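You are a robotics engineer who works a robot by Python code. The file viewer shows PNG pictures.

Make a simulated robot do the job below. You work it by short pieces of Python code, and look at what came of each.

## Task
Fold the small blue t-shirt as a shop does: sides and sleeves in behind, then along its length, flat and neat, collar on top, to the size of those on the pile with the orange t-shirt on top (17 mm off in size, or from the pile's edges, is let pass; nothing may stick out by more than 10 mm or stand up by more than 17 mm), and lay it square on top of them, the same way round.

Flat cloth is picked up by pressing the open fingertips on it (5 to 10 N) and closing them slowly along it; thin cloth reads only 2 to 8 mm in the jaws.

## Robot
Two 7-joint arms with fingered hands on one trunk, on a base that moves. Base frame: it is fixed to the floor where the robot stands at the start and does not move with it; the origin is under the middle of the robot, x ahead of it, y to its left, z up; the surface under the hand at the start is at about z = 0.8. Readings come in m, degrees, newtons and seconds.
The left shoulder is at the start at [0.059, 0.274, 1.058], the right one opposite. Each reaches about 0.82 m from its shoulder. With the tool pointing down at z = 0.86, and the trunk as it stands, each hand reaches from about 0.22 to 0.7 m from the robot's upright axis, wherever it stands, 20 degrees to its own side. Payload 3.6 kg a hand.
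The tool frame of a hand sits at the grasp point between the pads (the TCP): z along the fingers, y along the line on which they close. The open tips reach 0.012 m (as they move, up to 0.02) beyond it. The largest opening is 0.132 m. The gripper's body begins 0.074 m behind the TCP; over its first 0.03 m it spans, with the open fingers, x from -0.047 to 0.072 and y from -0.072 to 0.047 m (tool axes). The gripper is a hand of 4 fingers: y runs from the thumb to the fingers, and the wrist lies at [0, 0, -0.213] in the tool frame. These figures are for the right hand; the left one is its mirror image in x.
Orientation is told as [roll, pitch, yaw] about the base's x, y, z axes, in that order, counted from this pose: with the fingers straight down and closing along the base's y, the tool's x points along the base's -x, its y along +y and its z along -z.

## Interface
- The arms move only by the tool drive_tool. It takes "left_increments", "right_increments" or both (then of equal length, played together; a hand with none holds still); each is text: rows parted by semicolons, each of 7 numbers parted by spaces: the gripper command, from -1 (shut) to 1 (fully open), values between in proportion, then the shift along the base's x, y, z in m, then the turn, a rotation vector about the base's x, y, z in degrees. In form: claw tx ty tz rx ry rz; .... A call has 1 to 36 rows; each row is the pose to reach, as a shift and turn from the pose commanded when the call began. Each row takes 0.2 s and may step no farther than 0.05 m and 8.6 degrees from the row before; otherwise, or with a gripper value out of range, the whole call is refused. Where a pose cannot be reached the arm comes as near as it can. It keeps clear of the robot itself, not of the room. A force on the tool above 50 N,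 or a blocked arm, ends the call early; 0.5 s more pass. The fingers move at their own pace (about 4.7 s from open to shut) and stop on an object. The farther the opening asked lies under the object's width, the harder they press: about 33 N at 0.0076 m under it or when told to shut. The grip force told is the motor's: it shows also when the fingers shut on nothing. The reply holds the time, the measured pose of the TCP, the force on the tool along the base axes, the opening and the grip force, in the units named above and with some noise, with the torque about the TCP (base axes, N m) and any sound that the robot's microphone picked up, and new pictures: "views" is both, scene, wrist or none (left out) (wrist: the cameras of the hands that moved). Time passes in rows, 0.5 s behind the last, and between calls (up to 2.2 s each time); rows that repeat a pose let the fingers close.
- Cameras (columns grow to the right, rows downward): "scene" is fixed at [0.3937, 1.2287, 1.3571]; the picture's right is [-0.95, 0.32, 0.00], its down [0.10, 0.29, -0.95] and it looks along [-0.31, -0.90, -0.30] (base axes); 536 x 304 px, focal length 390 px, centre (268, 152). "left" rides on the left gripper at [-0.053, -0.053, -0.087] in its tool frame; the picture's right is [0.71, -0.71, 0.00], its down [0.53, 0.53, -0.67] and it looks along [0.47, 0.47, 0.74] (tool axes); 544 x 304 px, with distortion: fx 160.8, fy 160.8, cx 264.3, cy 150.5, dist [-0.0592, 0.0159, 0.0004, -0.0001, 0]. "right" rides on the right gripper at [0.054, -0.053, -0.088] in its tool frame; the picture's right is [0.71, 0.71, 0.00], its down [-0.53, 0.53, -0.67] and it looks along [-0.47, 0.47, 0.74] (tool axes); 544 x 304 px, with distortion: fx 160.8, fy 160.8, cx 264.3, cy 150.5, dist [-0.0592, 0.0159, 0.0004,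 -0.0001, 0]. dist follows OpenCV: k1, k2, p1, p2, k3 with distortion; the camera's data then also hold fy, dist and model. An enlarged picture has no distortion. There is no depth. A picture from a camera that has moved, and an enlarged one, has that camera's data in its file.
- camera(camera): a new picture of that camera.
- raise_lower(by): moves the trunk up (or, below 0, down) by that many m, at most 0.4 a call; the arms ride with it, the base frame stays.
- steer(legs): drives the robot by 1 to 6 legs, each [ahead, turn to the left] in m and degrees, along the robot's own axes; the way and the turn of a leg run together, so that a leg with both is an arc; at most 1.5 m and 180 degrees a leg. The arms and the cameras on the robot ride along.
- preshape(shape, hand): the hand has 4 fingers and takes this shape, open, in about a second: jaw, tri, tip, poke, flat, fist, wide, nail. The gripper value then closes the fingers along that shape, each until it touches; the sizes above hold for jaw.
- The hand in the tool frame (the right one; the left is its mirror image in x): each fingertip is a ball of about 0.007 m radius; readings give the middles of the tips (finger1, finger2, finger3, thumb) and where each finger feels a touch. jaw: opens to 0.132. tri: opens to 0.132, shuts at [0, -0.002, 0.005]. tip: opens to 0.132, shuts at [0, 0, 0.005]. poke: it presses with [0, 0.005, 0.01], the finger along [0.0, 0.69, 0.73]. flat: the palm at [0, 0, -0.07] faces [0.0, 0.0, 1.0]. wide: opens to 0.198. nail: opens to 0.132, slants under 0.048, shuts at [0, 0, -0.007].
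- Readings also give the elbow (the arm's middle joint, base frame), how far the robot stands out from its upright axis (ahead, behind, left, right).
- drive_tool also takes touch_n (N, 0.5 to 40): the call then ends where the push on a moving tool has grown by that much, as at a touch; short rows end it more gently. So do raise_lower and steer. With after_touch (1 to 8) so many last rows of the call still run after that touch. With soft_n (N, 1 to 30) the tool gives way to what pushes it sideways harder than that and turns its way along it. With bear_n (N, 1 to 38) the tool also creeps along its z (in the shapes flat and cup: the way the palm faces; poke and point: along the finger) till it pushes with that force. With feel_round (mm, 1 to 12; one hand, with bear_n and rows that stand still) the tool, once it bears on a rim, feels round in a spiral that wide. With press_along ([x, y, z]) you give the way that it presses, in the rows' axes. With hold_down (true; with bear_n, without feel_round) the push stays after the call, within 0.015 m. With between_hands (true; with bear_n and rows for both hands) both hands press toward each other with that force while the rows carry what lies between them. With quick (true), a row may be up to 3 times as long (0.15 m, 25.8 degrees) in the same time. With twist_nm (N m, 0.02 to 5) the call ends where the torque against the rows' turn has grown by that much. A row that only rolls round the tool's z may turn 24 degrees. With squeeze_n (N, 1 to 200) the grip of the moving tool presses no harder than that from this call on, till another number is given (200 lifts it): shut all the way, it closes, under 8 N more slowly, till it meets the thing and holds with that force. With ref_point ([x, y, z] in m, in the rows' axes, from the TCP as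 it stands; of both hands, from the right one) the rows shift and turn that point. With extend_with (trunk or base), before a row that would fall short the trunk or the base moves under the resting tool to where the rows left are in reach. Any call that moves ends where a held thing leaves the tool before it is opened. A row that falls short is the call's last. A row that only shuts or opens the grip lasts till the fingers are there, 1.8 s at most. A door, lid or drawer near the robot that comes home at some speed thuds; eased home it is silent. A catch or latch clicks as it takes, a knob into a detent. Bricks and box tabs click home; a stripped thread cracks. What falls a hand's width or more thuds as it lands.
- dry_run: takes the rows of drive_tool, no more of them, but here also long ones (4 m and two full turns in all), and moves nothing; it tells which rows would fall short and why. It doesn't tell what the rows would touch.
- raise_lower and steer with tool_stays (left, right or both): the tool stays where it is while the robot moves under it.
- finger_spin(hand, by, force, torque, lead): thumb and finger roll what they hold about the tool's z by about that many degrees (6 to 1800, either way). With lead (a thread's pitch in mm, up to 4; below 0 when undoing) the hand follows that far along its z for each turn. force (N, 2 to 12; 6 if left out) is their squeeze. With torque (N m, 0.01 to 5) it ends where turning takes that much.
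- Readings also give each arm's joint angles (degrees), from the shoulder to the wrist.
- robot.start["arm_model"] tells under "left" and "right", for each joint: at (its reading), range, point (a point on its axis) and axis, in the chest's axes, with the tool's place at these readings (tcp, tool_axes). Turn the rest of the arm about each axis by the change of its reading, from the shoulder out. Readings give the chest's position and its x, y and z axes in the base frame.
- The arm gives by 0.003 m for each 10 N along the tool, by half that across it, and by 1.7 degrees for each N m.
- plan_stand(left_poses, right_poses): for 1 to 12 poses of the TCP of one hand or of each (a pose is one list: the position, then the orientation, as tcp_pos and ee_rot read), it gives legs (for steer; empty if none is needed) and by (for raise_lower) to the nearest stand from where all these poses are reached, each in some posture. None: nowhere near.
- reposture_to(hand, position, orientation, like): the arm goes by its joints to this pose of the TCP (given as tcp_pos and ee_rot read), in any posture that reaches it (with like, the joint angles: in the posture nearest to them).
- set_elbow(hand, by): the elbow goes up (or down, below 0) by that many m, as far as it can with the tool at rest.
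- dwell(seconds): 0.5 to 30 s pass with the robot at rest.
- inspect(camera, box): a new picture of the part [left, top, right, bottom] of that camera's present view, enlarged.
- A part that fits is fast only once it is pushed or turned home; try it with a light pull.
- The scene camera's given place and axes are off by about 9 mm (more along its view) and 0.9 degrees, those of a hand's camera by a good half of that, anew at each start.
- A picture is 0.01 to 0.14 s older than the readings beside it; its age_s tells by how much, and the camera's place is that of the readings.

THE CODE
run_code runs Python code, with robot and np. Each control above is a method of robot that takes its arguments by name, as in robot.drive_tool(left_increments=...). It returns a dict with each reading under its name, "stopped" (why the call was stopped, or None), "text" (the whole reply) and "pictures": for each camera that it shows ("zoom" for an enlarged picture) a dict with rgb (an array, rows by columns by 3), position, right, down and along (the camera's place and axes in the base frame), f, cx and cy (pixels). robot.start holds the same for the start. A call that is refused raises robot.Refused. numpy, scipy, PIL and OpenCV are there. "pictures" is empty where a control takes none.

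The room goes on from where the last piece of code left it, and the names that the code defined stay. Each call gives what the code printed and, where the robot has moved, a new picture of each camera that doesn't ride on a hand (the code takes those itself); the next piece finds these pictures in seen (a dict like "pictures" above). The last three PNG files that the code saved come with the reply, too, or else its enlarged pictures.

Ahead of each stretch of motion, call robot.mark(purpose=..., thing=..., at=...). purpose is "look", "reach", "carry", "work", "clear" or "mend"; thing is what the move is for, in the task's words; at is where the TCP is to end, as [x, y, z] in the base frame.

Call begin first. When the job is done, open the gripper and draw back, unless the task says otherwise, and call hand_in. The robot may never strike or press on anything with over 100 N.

Request:
begin()

```text
The code runs in /workdir/runs/start0.
t: 0.0
left_tcp_pos: [0.411, 0.0805, 1.0207]
left_ee_rot: [0.2, 0.3, -0.4]
left_wrist_force: [0.0, 0.0, 0.0]
left_ft_torque: [0.0, 0.0, 0.0]
left_grip_width: 0.1319
left_finger_force: 0.0
left_shape: jaw
left_fingertips: [[-0.0724, -0.0006, 0.0051], [0.0007, 0.0728, 0.0052], [0.072, 0.0007, 0.0052], [-0.0003, -0.0739, 0.0046]]
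left_joint angles: [112.5, 44.8, -70.0, 97.5, -65.4, 98.2, -10.6]
left_elbow: [0.335, 0.354, 1.184]
right_tcp_pos: [0.5055, -0.2868, 1.0268]
right_ee_rot: [0.1, 0.2, -0.3]
right_wrist_force: [0.0, 0.0, 0.0]
right_ft_torque: [0.0, 0.0, 0.0]
right_grip_width: 0.1319
right_finger_force: 0.1
right_shape: jaw
right_fingertips: [[0.0718, 0.0005, 0.0048], [0.0, 0.0716, 0.005], [-0.0728, 0.0, 0.0058], [0.0002, -0.0728, 0.0045]]
right_joint angles: [112.5, 66.9, -84.6, 84.9, 113.7, -98.5, -47.4]
right_elbow: [0.277, -0.458, 1.1879]
trunk travel left (down, up): [-0.31, 0.366]
robot x, y, heading: [0.0046, 0.0032, 0.0]
stands out: [0.59, 0.25, 0.41, 0.53]
chest position: [0.0196, -0.0001, 1.0331]
chest axes: [[0.996, 0.0, -0.089], [0.0, 1.0, 0.0], [0.089, 0.0, 0.996]]
at 0 s; pictures: scene
```

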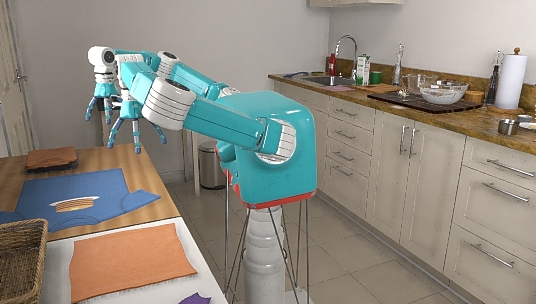

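```python
from PIL import Image
import cv2
def save(p,name,scale=2):
    im=Image.fromarray(np.asarray(p['rgb']).astype(np.uint8))
    im=im.resize((im.width*scale,im.height*scale),Image.LANCZOS)
    im.save(name)
L0=robot.camera(camera='left')['pictures']['left']
R0=robot.camera(camera='right')['pictures']['right']
S0=robot.camera(camera='scene')['pictures']['scene']
save(L0,'l.png');save(R0,'r.png')
Z=robot.inspect(camera='scene',box=[0,130,240,304])['pictures']['zoom']
save(Z,'z.png',1)
for p in (L0,R0,S0,Z): print({k:(v if k!='rgb' else v.shape) for k,v in p.items()})
print(robot.start.keys())
print(robot.start['arm_model'])
```

```text
{'position': array([0.4648, 0.0253, 1.1072]), 'right': array([-0.7127, -0.7015,  0.0022]), 'down': array([-0.5175,  0.528 ,  0.6734]), 'along': array([-0.4735,  0.4788, -0.7393]), 'f': 160.8, 'cx': 264.3, 'cy': 150.5, 'fy': 160.8, 'dist': array([-0.0592,  0.0159,  0.0004, -0.0001,  0.    ]), 'model': 'radial', 'age_s': 0.046, 'rgb': (304, 544, 3)}
{'position': array([ 0.4524, -0.3393,  1.1143]), 'right': array([-0.7027,  0.7115,  0.003 ]), 'down': array([0.5315, 0.5222, 0.667 ]), 'along': array([ 0.473 ,  0.4703, -0.7451]), 'f': 160.8, 'cx': 264.3, 'cy': 150.5, 'fy': 160.8, 'dist': array([-0.0592,  0.0159,  0.0004, -0.0001,  0.    ]), 'model': 'radial', 'age_s': 0.047, 'rgb': (304, 544, 3)}
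{'position': array([0.3937, 1.2287, 1.3571]), 'right': array([-0.9469,  0.3215,  0.    ]), 'down': array([ 0.0969,  0.2854, -0.9535]), 'along': array([-0.3065, -0.9029, -0.3014]), 'f': 389.9, 'cx': 268.0, 'cy': 152.0, 'age_s': 0.034, 'rgb': (304, 536, 3)}
{'position': array([0.3937, 1.2287, 1.3571]), 'right': array([-0.9469,  0.3215,  0.    ]), 'down': array([ 0.0969,  0.2854, -0.9535]), 'along': array([-0.3065, -0.9029, -0.3014]), 'f': 681.2, 'cx': 468.2, 'cy': 38.4, 'age_s': 0.034, 'rgb': (304, 536, 3)}
dict_keys(['stopped', 'text', 't', 'left_tcp_pos', 'left_ee_rot', 'left_wrist_force', 'left_ft_torque', 'left_grip_width', 'left_finger_force', 'left_shape', 'left_fingertips', 'left_joint angles', 'left_elbow', 'right_tcp_pos', 'right_ee_rot', 'right_wrist_force', 'right_ft_torque', 'right_grip_width', 'right_finger_force', 'right_shape', 'right_fingertips', 'right_joint angles', 'right_elbow', 'trunk travel left (down, up)', 'robot x, y, heading', 'stands out', 'chest position', 'chest axes', 'pictures', 'arm_model'])
{'left': {'at': [112.53, 44.81, -69.99, 97.5, -65.37, 98.24, -10.59], 'range': [[-66.0, 170.0], [-23.0, 147.0], [-147.0, 147.0], [2.0, 144.0], [-164.0, 164.0], [-115.0, 115.0], [-172.0, 172.0]], 'point': [[0.0188, 0.2146, 0.0014], [0.0374, 0.2744, 0.028], [0.1139, 0.3065, 0.0713], [0.3005, 0.354, 0.1785], [0.3401, 0.2705, 0.2068], [0.3718, 0.0796, 0.2369], [0.3764, 0.0798, 0.1821]], 'axis': [[0.0003, -0.9553, -0.2955], [-0.384, -0.273, 0.8821], [-0.8179, -0.3427, -0.4621], [0.5074, -0.0512, -0.8602], [-0.162, 0.9748, -0.1536], [0.9808, 0.1762, 0.0836], [-0.0842, -0.004, 0.9964]], 'slides': [False, False, False, False, False, False, False], 'tcp': [0.3897, 0.0804, 0.0248], 'tool_axes': [[-0.9964, 0.0077, -0.0841], [0.0073, 1.0, 0.0046], [0.0842, 0.004, -0.9964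]]}, 'right': {'at': [112.5, 66.9, -84.63, 84.89, 113.74, -98.46, -47.39], 'range': [[-66.0, 170.0], [-23.0, 147.0], [-147.0, 147.0], [2.0, 144.0], [-164.0, 164.0], [-115.0, 115.0], [-172.0, 172.0]], 'point': [[0.0188, -0.2146, 0.0014], [0.0374, -0.2744, 0.028], [0.0932, -0.3357, 0.0713], [0.243, -0.4577, 0.1773], [0.3246, -0.4173, 0.2097], [0.4649, -0.2871, 0.251], [0.4697, -0.287, 0.1962]], 'axis': [[-0.0003, -0.9553, 0.2955], [0.3835, -0.2731, -0.8823], [0.597, -0.6556, 0.4624], [-0.4478, 0.206, 0.8701], [0.7162, 0.6653, 0.2111], [0.6703, -0.7399, 0.0574], [0.087, 0.0015, -0.9962]], 'slides': [False, False, False, False, False, False, False], 'tcp': [0.4834, -0.2867, 0.039], 'tool_axes': [[-0.9962, 0.0058, -0.0869], [0.0057, 1.0, 0.002], [0.087, 0.0015, -0.9962]]}}
at 0 s; pictures: l.png, r.png, z.png
```

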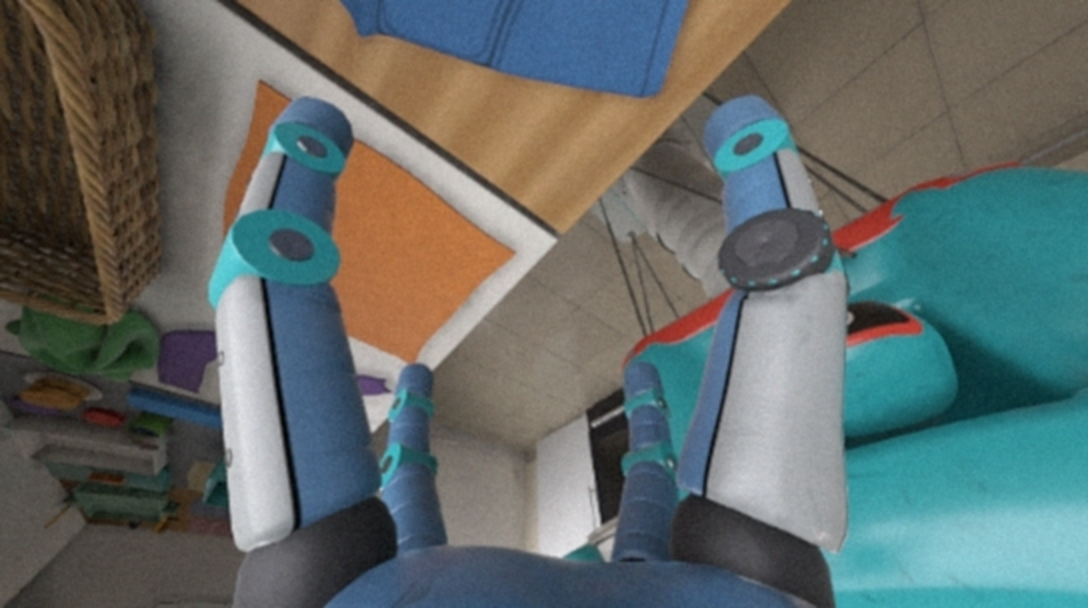

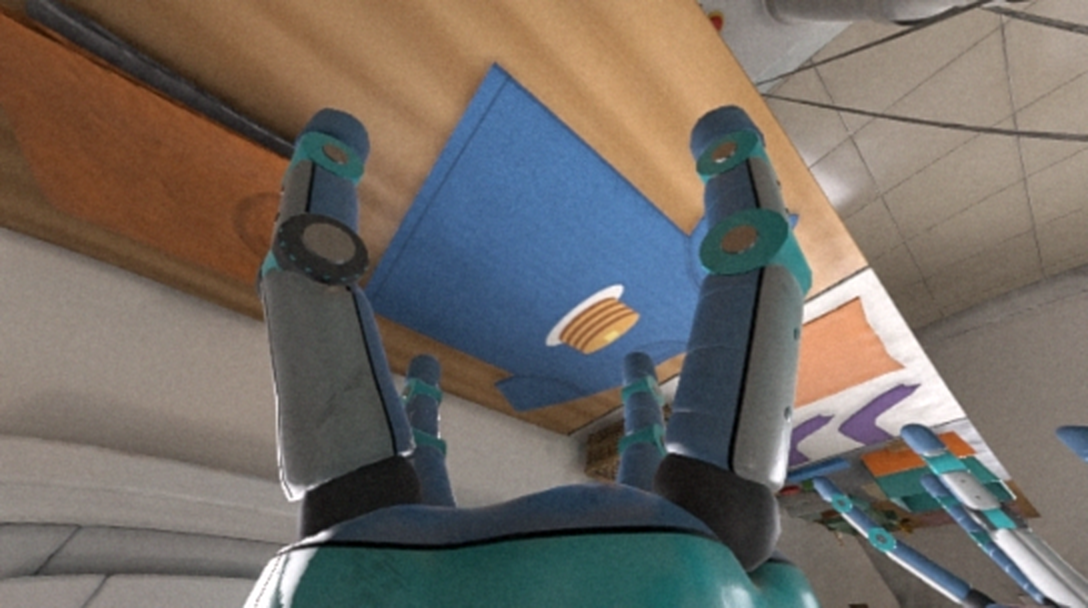

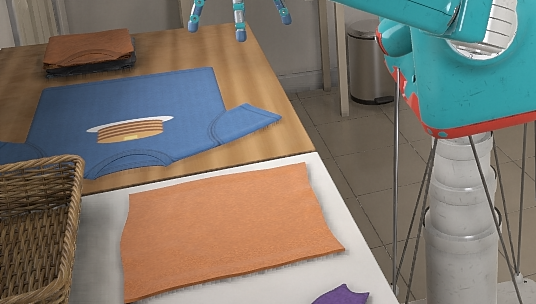

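```python
def proj(p,P):
    P=np.asarray(P,float); d=P-p['position']
    x=d@p['right'];y=d@p['down'];z=d@p['along']
    z=np.where(z>1e-4,z,np.nan)
    x=x/z;y=y/z
    if 'dist' in p and p.get('dist') is not None:
        k1,k2,p1,p2,k3=p['dist'];r2=x*x+y*y
        x=np.where(r2<4.5,x,np.nan)
        g=1+k1*r2+k2*r2**2+k3*r2**3
        x,y=x*g+2*p1*x*y+p2*(r2+2*x*x), y*g+p1*(r2+2*y*y)+2*p2*x*y
    return np.stack([p['f']*x+p['cx'],p.get('fy',p['f'])*y+p['cy']],-1)
def ray(p,u,v):
    if 'dist' in p and p.get('dist') is not None:
        K=np.array([[p['f'],0,p['cx']],[0,p.get('fy',p['f']),p['cy']],[0,0,1]])
        x,y=cv2.undistortPointsIter(np.array([[[u,v]]],float),K,np.array(p['dist']),None,None,(3,100,1e-9))[0,0]
    else:
        x=(u-p['cx'])/p['f'];y=(v-p['cy'])/p['f']
    d=x*p['right']+y*p['down']+p['along']
    return d/np.linalg.norm(d)
def hit(p,u,v,z=0.8):
    d=ray(p,u,v);return p['position']+d*(z-p['position'][2])/d[2]
def ortho(p,xr=(0.2,0.9),yr=(-0.8,0.4),z=0.8,res=0.001,grid=0.05,name=None):
    xs=np.arange(xr[1],xr[0],-res);ys=np.arange(yr[1],yr[0],-res)
    X,Y=np.meshgrid(xs,ys,indexing='ij')
    uv=proj(p,np.stack([X,Y,np.full_like(X,z)],-1))
    uv=np.nan_to_num(uv,nan=-100).astype(np.float32)
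    im=cv2.remap(np.asarray(p['rgb']).astype(np.uint8),uv[...,0],uv[...,1],cv2.INTER_CUBIC)
    if grid:
        ov=im.copy()
        for x in np.arange(np.ceil(xr[0]/grid)*grid,xr[1],grid):
            r=int(round((xr[1]-x)/res));cv2.line(ov,(0,r),(im.shape[1],r),(255,255,255),1)
        for y in np.arange(np.ceil(yr[0]/grid)*grid,yr[1],grid):
            c=int(round((yr[1]-y)/res));cv2.line(ov,(c,0),(c,im.shape[0]),(255,255,255),1)
        im=cv2.addWeighted(im,0.75,ov,0.25,0)
        for x in np.arange(np.ceil(xr[0]/grid)*grid,xr[1],grid):
            r=int(round((xr[1]-x)/res));cv2.putText(im,'%.2f'%x,(2,r-2),0,0.38,(255,255,0),1)
        for y in np.arange(np.ceil(yr[0]/grid)*grid,yr[1],grid):
            c=int(round((yr[1]-y)/res));cv2.putText(im,'%.2f'%y,(c-15,12),0,0.38,(255,255,0),1)
    if name: Image.fromarray(im).save(name)
    return im
ortho(R0,name='a.png');
Z1=robot.inspect(camera='scene',box=[0,140,180,242])['pictures']['zoom']
ortho(Z1,name='b.png');ortho(L0,name='c.png');
```

```text
at 0 s; pictures: a.png, b.png, c.png
```

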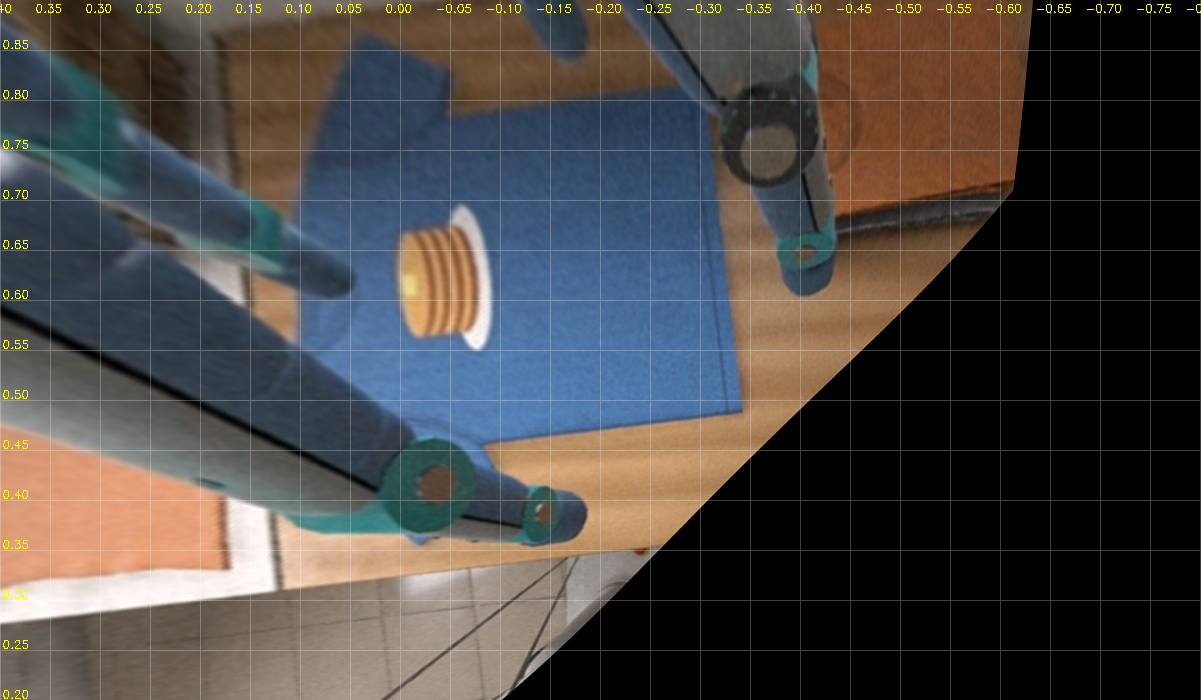

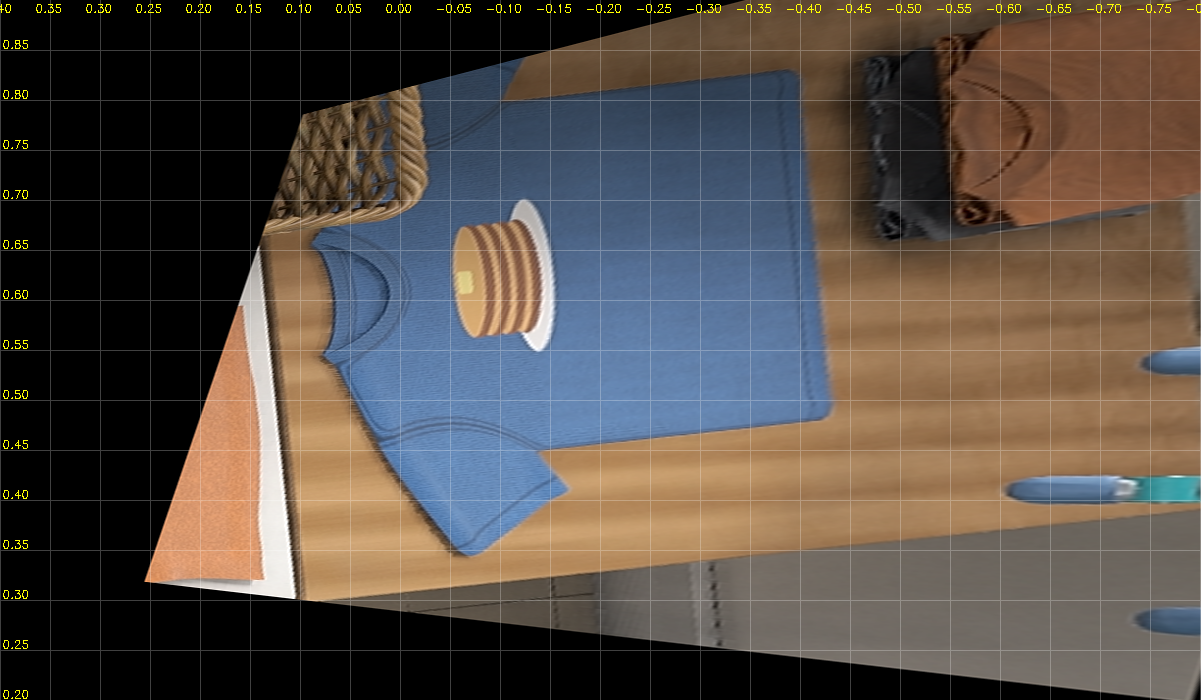

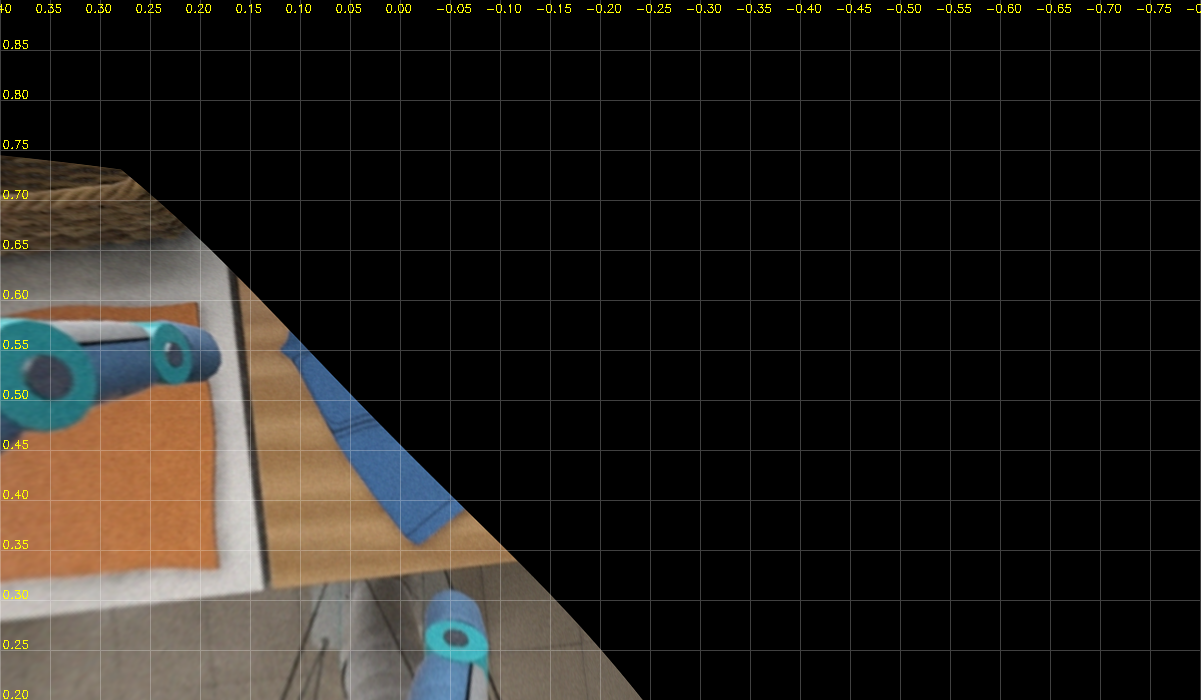

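```python
Z2=robot.inspect(camera='scene',box=[5,132,95,183])['pictures']['zoom'];save(Z2,'a.png')
Z3=robot.inspect(camera='scene',box=[20,180,120,237])['pictures']['zoom'];save(Z3,'b.png')
Z4=robot.inspect(camera='right',box=[0,0,280,157])['pictures']['zoom'];save(Z4,'c.png')
```

```text
at 0 s; pictures: a.png, b.png, c.png
```

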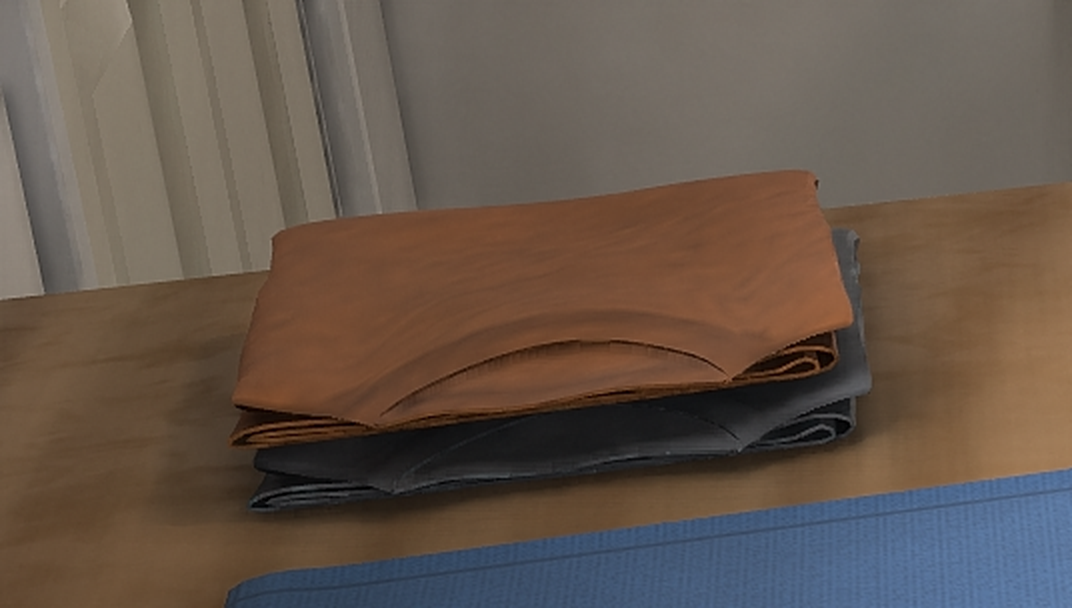

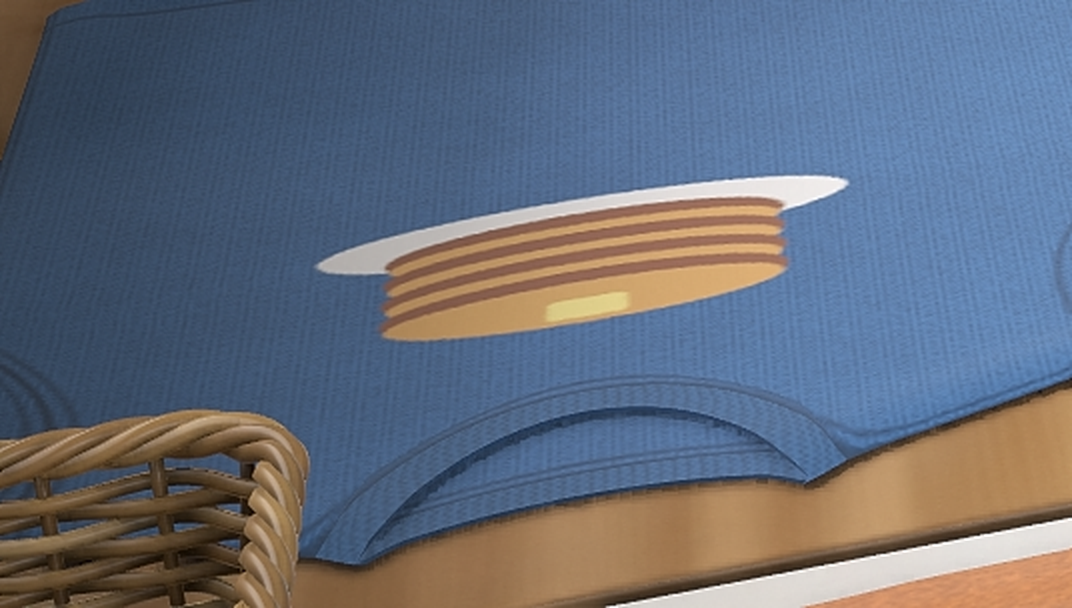

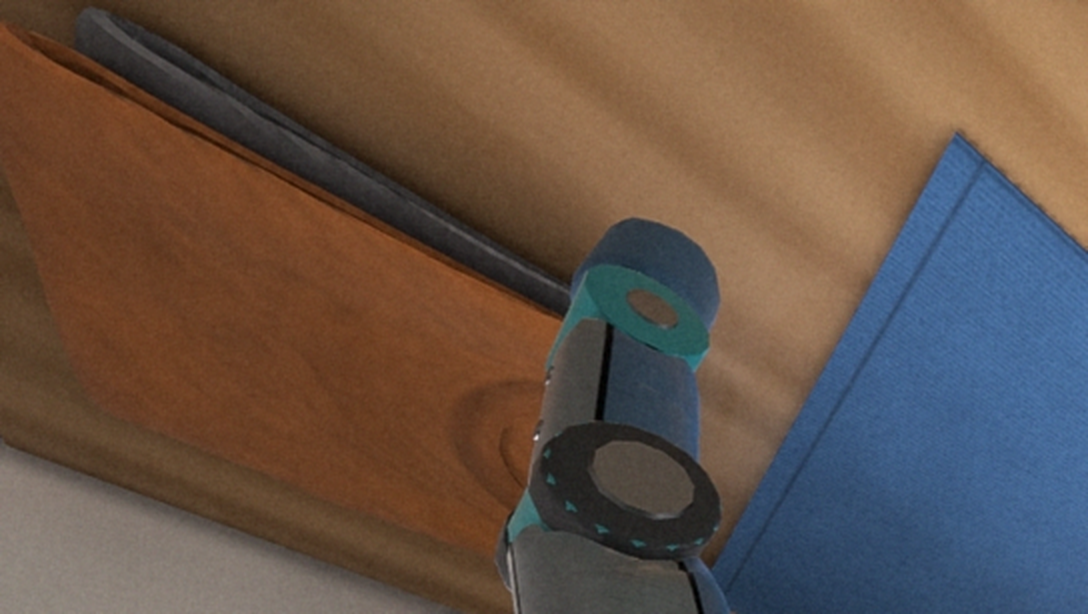

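```python
from scipy.spatial.transform import Rotation as Rot
R00=np.diag([-1.,1.,-1.])
def Rtool(rpy): return Rot.from_euler('xyz',rpy,degrees=True).as_matrix()@R00
def tips(st,h): return np.array(st[h+'_tcp_pos'])+np.array(st[h+'_fingertips'])@Rtool(st[h+'_ee_rot']).T
st=robot.start
Z=robot.inspect(camera='scene',box=[75,100,175,157])['pictures']['zoom']
def mark_pts(p,P,name,scale=2):
    im=cv2.resize(np.asarray(p['rgb']).astype(np.uint8),None,fx=scale,fy=scale,interpolation=cv2.INTER_CUBIC)
    for i,(u,v) in enumerate(proj(p,np.array(P))):
        if np.isfinite(u):
            c=(int((u+.5)*scale),int((v+.5)*scale));cv2.circle(im,c,3,(255,0,0),-1);cv2.putText(im,str(i),(c[0]+4,c[1]),0,0.5,(255,255,0),1)
    Image.fromarray(im).save(name)
T=np.vstack([tips(st,'left'),tips(st,'right')]);print(T);print(proj(Z,T)*2)
mark_pts(Z,T,'a.png');Zt=Z
Z=robot.inspect(camera='scene',box=[60,153,90,170])['pictures']['zoom'];save(Z,'b.png')
Z=robot.inspect(camera='scene',box=[20,160,60,183])['pictures']['zoom'];save(Z,'c.png')
```

```text
[[ 0.48336647  0.07941257  1.01521892]
 [ 0.41078249  0.153321    1.01575788]
 [ 0.33898054  0.08172096  1.01587954]
 [ 0.41075875  0.00661639  1.01584056]
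 [ 0.43368733 -0.2859156   1.02225154]
 [ 0.50585792 -0.21519227  1.021925  ]
 [ 0.57827837 -0.28717095  1.02074592]
 [ 0.50490272 -0.35958991  1.02217367]]
[[363.80193486 579.50223646]
 [652.8500778  633.2643004 ]
 [920.36197598 528.33163679]
 [644.92626002 479.32259227]
 [562.51489041 242.95349436]
 [330.18141095 306.85293321]
 [113.16555137 277.92750081]
 [354.68124478 213.30188103]]
at 0 s; pictures: a.png, b.png, c.png
```

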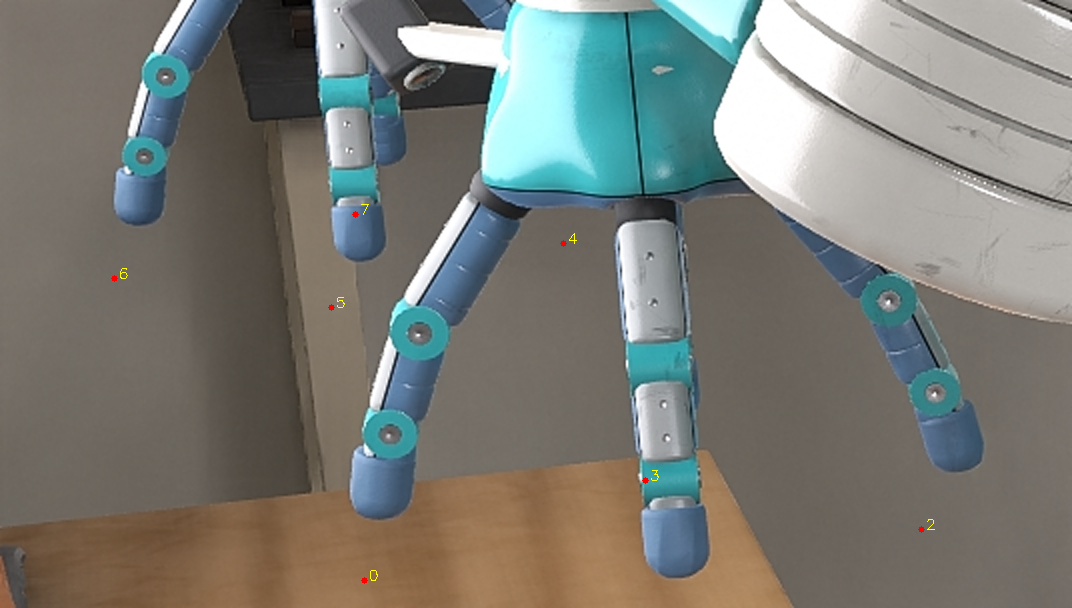

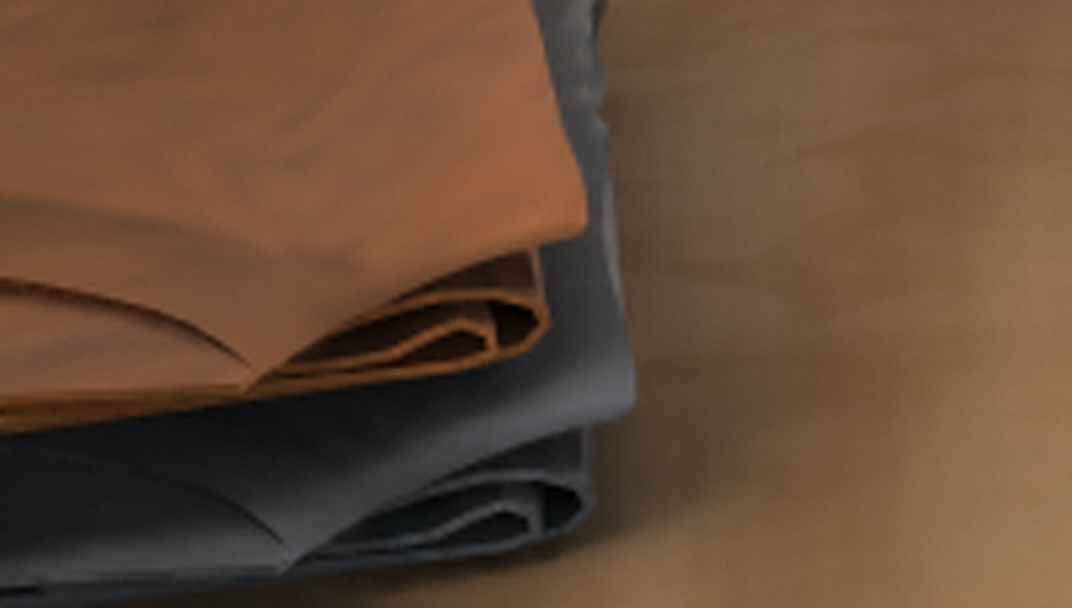

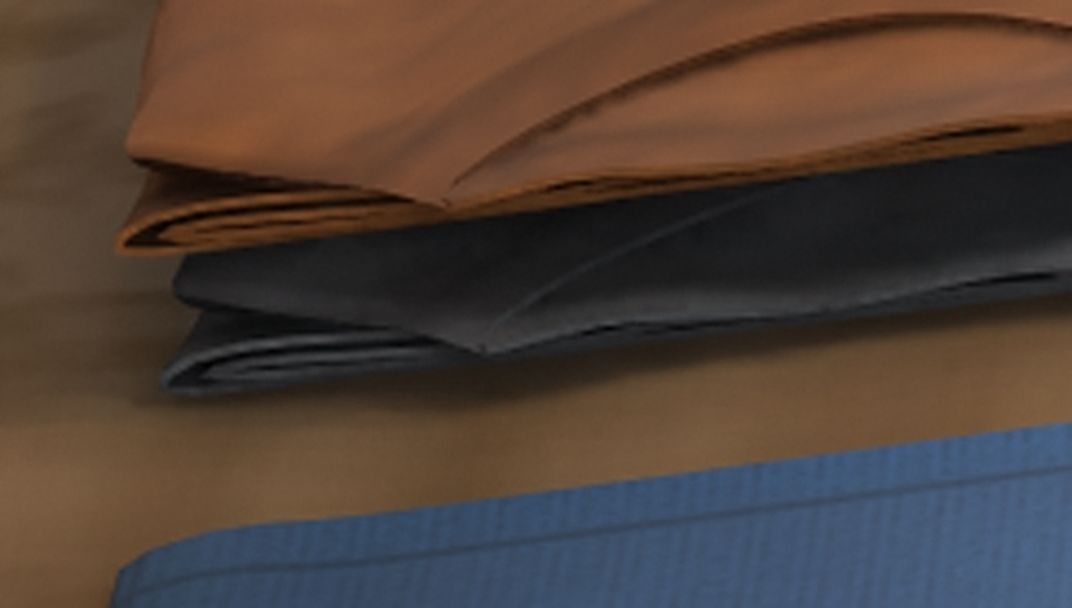

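```python
def mosaic(cam,box=None,k=4):
    """enlarged pinhole picture stitched from zooms"""
    base=robot.camera(camera=cam)['pictures'][cam]
    H,W=base['rgb'].shape[:2]
    if box is None: box=[0,0,W,H]
    tw,th=W/k,H/k
    nx=int(np.ceil((box[2]-box[0])/(tw*0.85)));ny=int(np.ceil((box[3]-box[1])/(th*0.85)))
    xs=np.linspace(box[0],max(box[0],box[2]-tw),nx);ys=np.linspace(box[1],max(box[1],box[3]-th),ny)
    T=[]
    for y in ys:
        for x in xs:
            T.append(robot.inspect(camera=cam,box=[float(x),float(y),float(min(W,x+tw)),float(min(H,y+th))])['pictures']['zoom'])
    return dict(base=base,tiles=T,cam=cam)
MS=mosaic('scene',[0,120,220,304],k=6)
MR=mosaic('right',k=4)
ML=mosaic('left',k=4)
for t in MR['tiles'][:7]: print({k:v for k,v in t.items() if k!='rgb'})
```

```text
{'position': array([ 0.4524, -0.3393,  1.1143]), 'right': array([-0.7027,  0.7115,  0.003 ]), 'down': array([0.5315, 0.5222, 0.667 ]), 'along': array([ 0.473 ,  0.4703, -0.7451]), 'f': 599.4, 'cx': 1029.6, 'cy': 594.3, 'age_s': 0.047}
{'position': array([ 0.4524, -0.3393,  1.1143]), 'right': array([-0.7027,  0.7115,  0.003 ]), 'down': array([0.5315, 0.5222, 0.667 ]), 'along': array([ 0.473 ,  0.4703, -0.7451]), 'f': 589.7, 'cx': 635.7, 'cy': 584.4, 'age_s': 0.047}
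{'position': array([ 0.4524, -0.3393,  1.1143]), 'right': array([-0.7027,  0.7115,  0.003 ]), 'down': array([0.5315, 0.5222, 0.667 ]), 'along': array([ 0.473 ,  0.4703, -0.7451]), 'f': 595.8, 'cx': 241.5, 'cy': 586.9, 'age_s': 0.047}
{'position': array([ 0.4524, -0.3393,  1.1143]), 'right': array([-0.7027,  0.7115,  0.003 ]), 'down': array([0.5315, 0.5222, 0.667 ]), 'along': array([ 0.473 ,  0.4703, -0.7451]), 'f': 592.1, 'cx': -152.9, 'cy': 586.1, 'age_s': 0.047}
{'position': array([ 0.4524, -0.3393,  1.1143]), 'right': array([-0.7027,  0.7115,  0.003 ]), 'down': array([0.5315, 0.5222, 0.667 ]), 'along': array([ 0.473 ,  0.4703, -0.7451]), 'f': 592.1, 'cx': -520.8, 'cy': 587.7, 'age_s': 0.047}
{'position': array([ 0.4524, -0.3393,  1.1143]), 'right': array([-0.7027,  0.7115,  0.003 ]), 'down': array([0.5315, 0.5222, 0.667 ]), 'along': array([ 0.473 ,  0.4703, -0.7451]), 'f': 610.2, 'cx': 1044.4, 'cy': 375.8, 'age_s': 0.047}
{'position': array([ 0.4524, -0.3393,  1.1143]), 'right': array([-0.7027,  0.7115,  0.003 ]), 'down': array([0.5315, 0.5222, 0.667 ]), 'along': array([ 0.473 ,  0.4703, -0.7451]), 'f': 603.0, 'cx': 642.8, 'cy': 371.7, 'age_s': 0.047}
at 0 s; pictures: 078_zoom.png, 079_zoom.png, 080_zoom.png
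```

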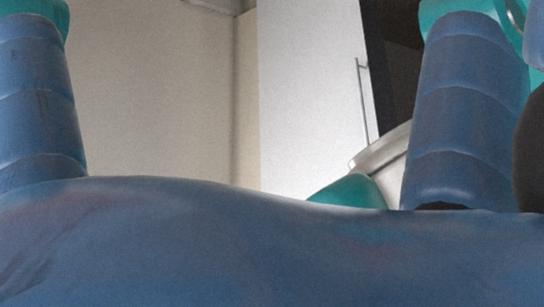

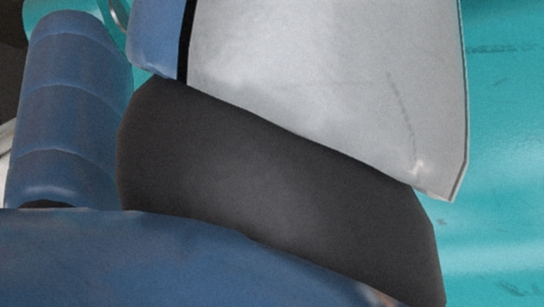

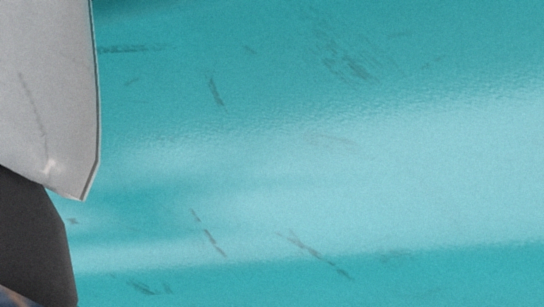

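```python
CAL={c:np.zeros(6) for c in ('scene','left','right')}   # rotvec (cam axes), shift (cam axes)
def fix(p,cam,c=None):
    c=CAL[cam] if c is None else c
    A=np.stack([p['right'],p['down'],p['along']],1)
    U,_,Vt=np.linalg.svd(A);A=U@Vt
    B=A@Rot.from_rotvec(c[:3]).as_matrix()
    q=dict(p);q['right'],q['down'],q['along']=B.T;q['position']=p['position']+A@c[3:]
    return q
def sample(M,P,cal=True):
    out=np.zeros(P.shape[:2]+(3,),np.float32);w=np.zeros(P.shape[:2],np.float32)
    for i,t in enumerate([M['base']]+M['tiles']):
        q=fix(t,M['cam']) if cal else t
        uv=np.nan_to_num(proj(q,P),nan=-1000).clip(-1000,3000).astype(np.float32)
        H,W=t['rgb'].shape[:2]
        ww=np.clip(np.minimum(np.minimum(uv[...,0]-1,W-2-uv[...,0]),np.minimum(uv[...,1]-1,H-2-uv[...,1])),0,30)*(1e-4 if i==0 else 1)
        if ww.max()<=0: continue
        im=cv2.remap(np.asarray(t['rgb']).astype(np.float32),uv[...,0],uv[...,1],cv2.INTER_LINEAR)
        out+=im*ww[...,None];w+=ww
    return (out/np.maximum(w,1e-9)[...,None]).clip(0,255).astype(np.uint8)
def orthoM(M,xr=(0.25,0.95),yr=(-0.75,0.3),z=0.8,res=0.001,grid=0.05,name=None,cal=True,gain=1.0):
    xs=np.arange(xr[1],xr[0],-res);ys=np.arange(yr[1],yr[0],-res)
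    X,Y=np.meshgrid(xs,ys,indexing='ij')
    im=sample(M,np.stack([X,Y,np.full_like(X,z)],-1),cal)
    im=(im*float(gain)).clip(0,255).astype(np.uint8)
    if grid:
        ov=im.copy()
        gx=np.arange(np.ceil(xr[0]/grid)*grid,xr[1],grid);gy=np.arange(np.ceil(yr[0]/grid)*grid,yr[1],grid)
        for x in gx:
            r=int(round((xr[1]-x)/res));cv2.line(ov,(0,r),(im.shape[1],r),(255,255,255),1)
        for y in gy:
            c=int(round((yr[1]-y)/res));cv2.line(ov,(c,0),(c,im.shape[0]),(255,255,255),1)
        im=cv2.addWeighted(im,0.8,ov,0.2,0)
        for x in gx:
            r=int(round((xr[1]-x)/res));cv2.putText(im,'%.2f'%x,(2,r-2),0,0.38,(255,255,0),1)
        for y in gy:
            c=int(round((yr[1]-y)/res));cv2.putText(im,'%.2f'%y,(c-15,12),0,0.38,(255,255,0),1)
    if name: Image.fromarray(im).save(name)
    return im
from scipy.optimize import least_squares
obsT=[(0,382,492),(1,676,549),(2,955,445),(5,358,241),(6,139,204),(7,384,147)]
def resS(c):
    q=fix(Zt,'scene',c);r=[]
    for i,u,v in obsT: r+=list((proj(q,T[i])-(np.array([u,v])/2-0.25))/5.)
    return np.r_[r,c[:3]/0.012,c[3:]/0.007]
s=least_squares(resS,np.zeros(6));print(s.x,s.fun.round(2));CAL['scene']=s.x
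orthoM(MS,name='a.png');orthoM(MR,name='b.png');orthoM(ML,name='c.png');
```

```text
[-1.08707014e-02 -5.72066926e-03 -1.74687837e-03  7.26972500e-05
  8.78215388e-03  7.06330887e-04] [ 0.86  0.71  0.27  0.29 -0.96  0.51 -0.13 -0.82  0.14  0.04 -0.31 -0.54
 -0.91 -0.48 -0.15  0.01  1.25  0.1 ]
at 0 s; pictures: a.png, b.png, c.png
```

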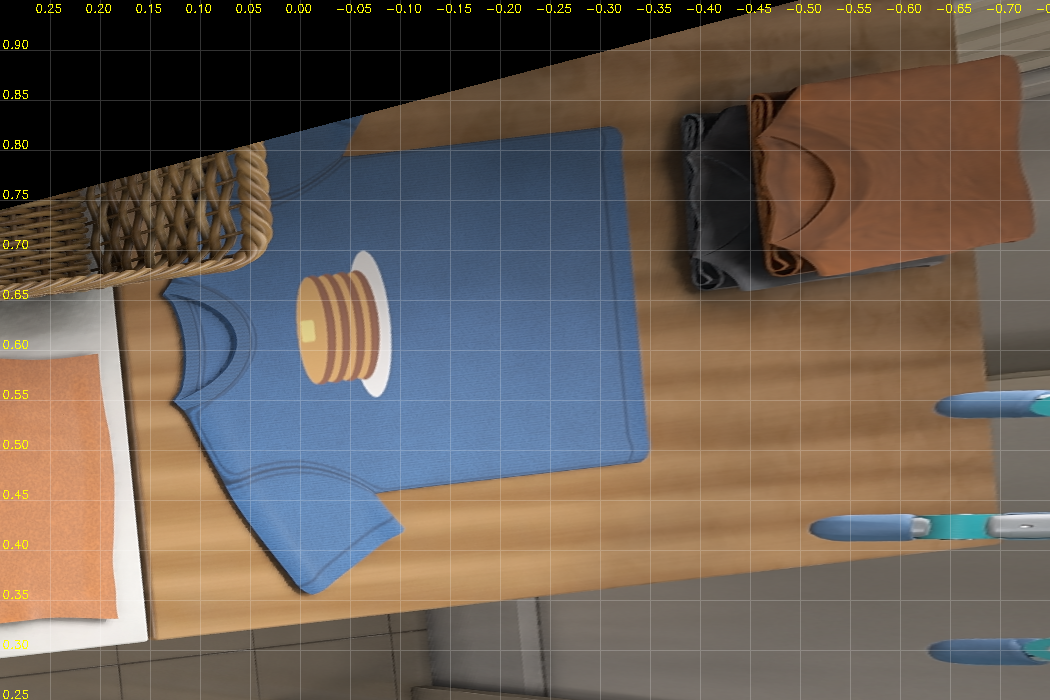

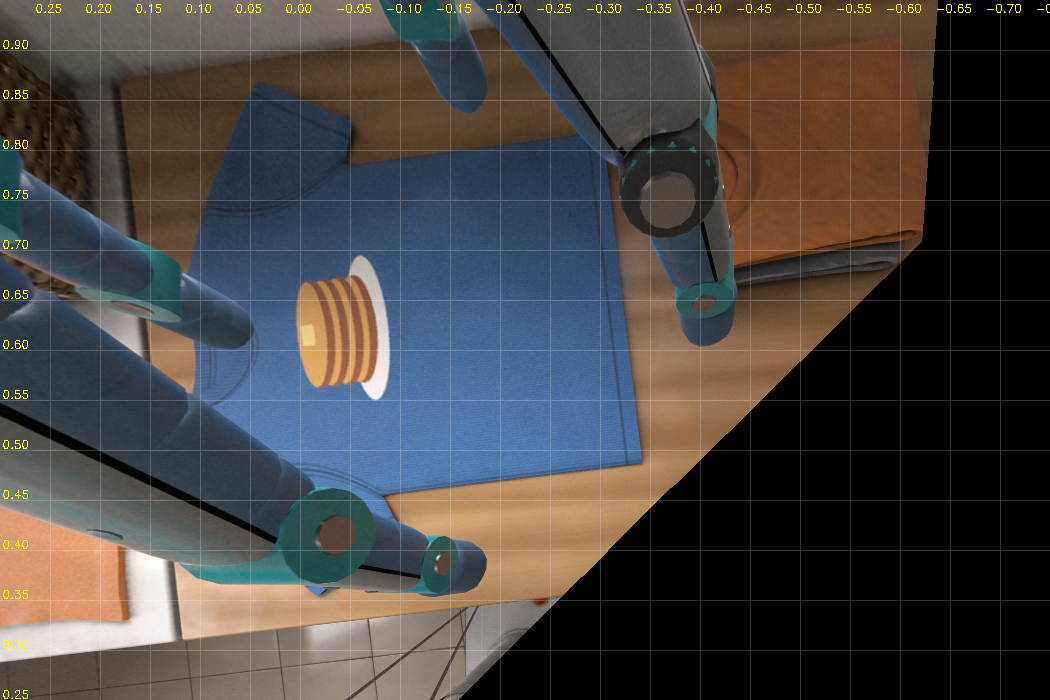

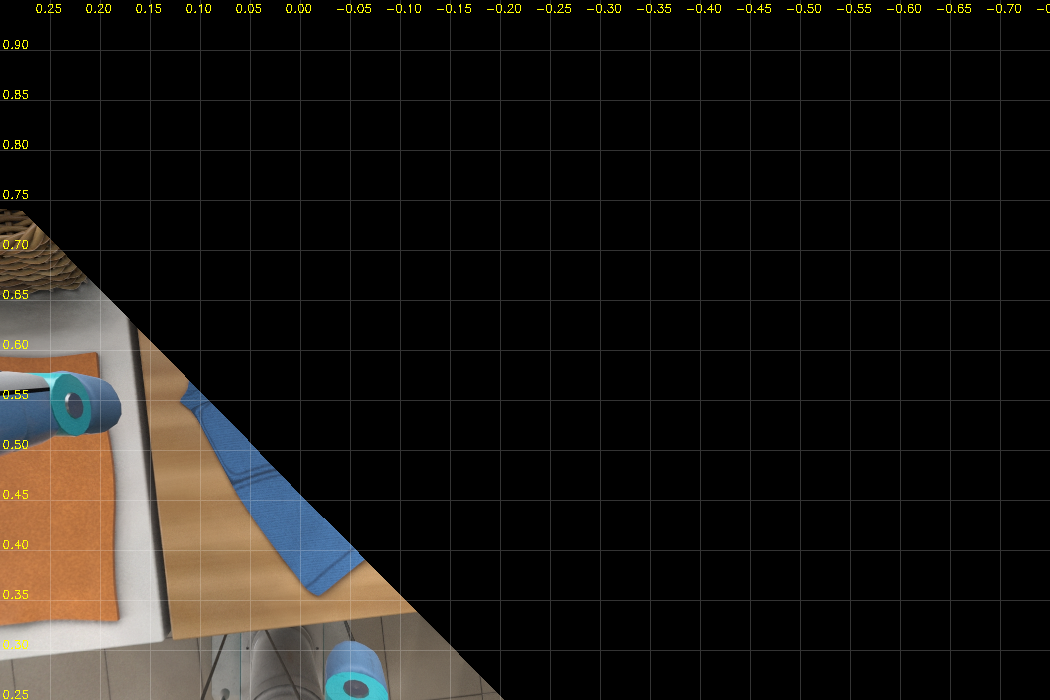

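```python
MM={'scene':MS,'right':MR,'left':ML}
def o2uv(M,col,row,xr=(0.25,0.95),yr=(-0.75,0.3),z=0.8,res=0.001):
    P=np.array([xr[1]-row*res,yr[1]-col*res,z]);q=fix(M['base'],M['cam']);q['dist']=None
    return proj(q,P)
F={'plate_n':dict(scene=(377,397),right=(376,400)),'plate_f':dict(scene=(364,251),right=(361,256)),'butter':dict(scene=(308,331),right=(308,335)),
'hem_n':dict(scene=(649,460),right=(642,463)),'pit_n':dict(scene=(376,493),right=(384,495)),'pit_f':dict(scene=(343,157),right=(346,164)),
'wood':dict(scene=(153,639),right=(182,639),left=(172,638)),'white':dict(scene=(147,641),right=(176,640),left=(163,641)),
'or1':dict(scene=(118,619),right=(128,620),left=(119,621)),'slv':dict(scene=(311,595),right=(319,596),left=(318,596)),
'col':dict(scene=(171,402),left=(181,402)),'or2':dict(scene=(98,354),left=(97,352))}
OBS=[(n,c,MM[c]['base'],o2uv(MM[c],*px)) for n,d in F.items() for c,px in d.items()]
names=list(F)
X0=np.array([[0.95-F[n]['scene'][1]*.001,0.3-F[n]['scene'][0]*.001,0.8] for n in names])
def resB(v):
    cs=dict(scene=v[:6],left=v[6:12],right=v[12:18]);X=v[18:].reshape(-1,3);r=list(resS(cs['scene']))
    for c in('left','right'): r+=list(cs[c][:3]/0.007)+list(cs[c][3:]/0.004)
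    for n,c,b,uv in OBS:
        q=fix(b,c,cs[c]);q['dist']=None
        r+=list((proj(q,X[names.index(n)])-uv)/(0.3 if c=='scene' else 0.6))
    for n in('plate_f','butter'): r.append((X[names.index(n),2]-X[0,2])/0.0007)
    return np.array(r)
s=least_squares(resB,np.r_[CAL['scene'],np.zeros(12),X0.ravel()])
print(s.x[:18].reshape(3,6).round(4),s.cost)
for n,x in zip(names,s.x[18:].reshape(-1,3)): print(n,x.round(4))
CAL.update(scene=s.x[:6],left=s.x[6:12],right=s.x[12:18])
Z=robot.inspect(camera='scene',box=[150,130,400,304])['pictures']['zoom'];save(Z,'a.png')
orthoM(MS,name='b.png',z=0.835,xr=(0.6,0.92),yr=(-0.7,-0.3),res=0.0005,grid=0.02,gain=1.4);orthoM(MR,name='c.png',z=0.835,xr=(0.6,0.92),yr=(-0.7,-0.3),res=0.0005,grid=0.02,gain=1.4);
```

```text
[[-0.0094 -0.0046 -0.0044 -0.0012  0.0091  0.0007]
 [ 0.0004  0.0013 -0.0005 -0.001  -0.0012  0.0037]
 [-0.0034  0.0007  0.0012 -0.0015  0.001  -0.0012]] 6.057151640592985
plate_n [ 0.552  -0.0748  0.801 ]
plate_f [ 0.6971 -0.0599  0.8011]
butter [ 0.6177 -0.0057  0.801 ]
hem_n [ 0.4885 -0.3421  0.8027]
pit_n [ 0.4565 -0.0807  0.7984]
pit_f [ 0.7919 -0.0426  0.7994]
wood [0.3089 0.1312 0.793 ]
white [0.3072 0.139  0.7935]
or1 [0.3301 0.18   0.7994]
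slv [ 0.3544 -0.016   0.7988]
col [0.5479 0.121  0.7959]
or2 [0.5954 0.2024 0.8003]
at 0 s; pictures: a.png, b.png, c.png
```

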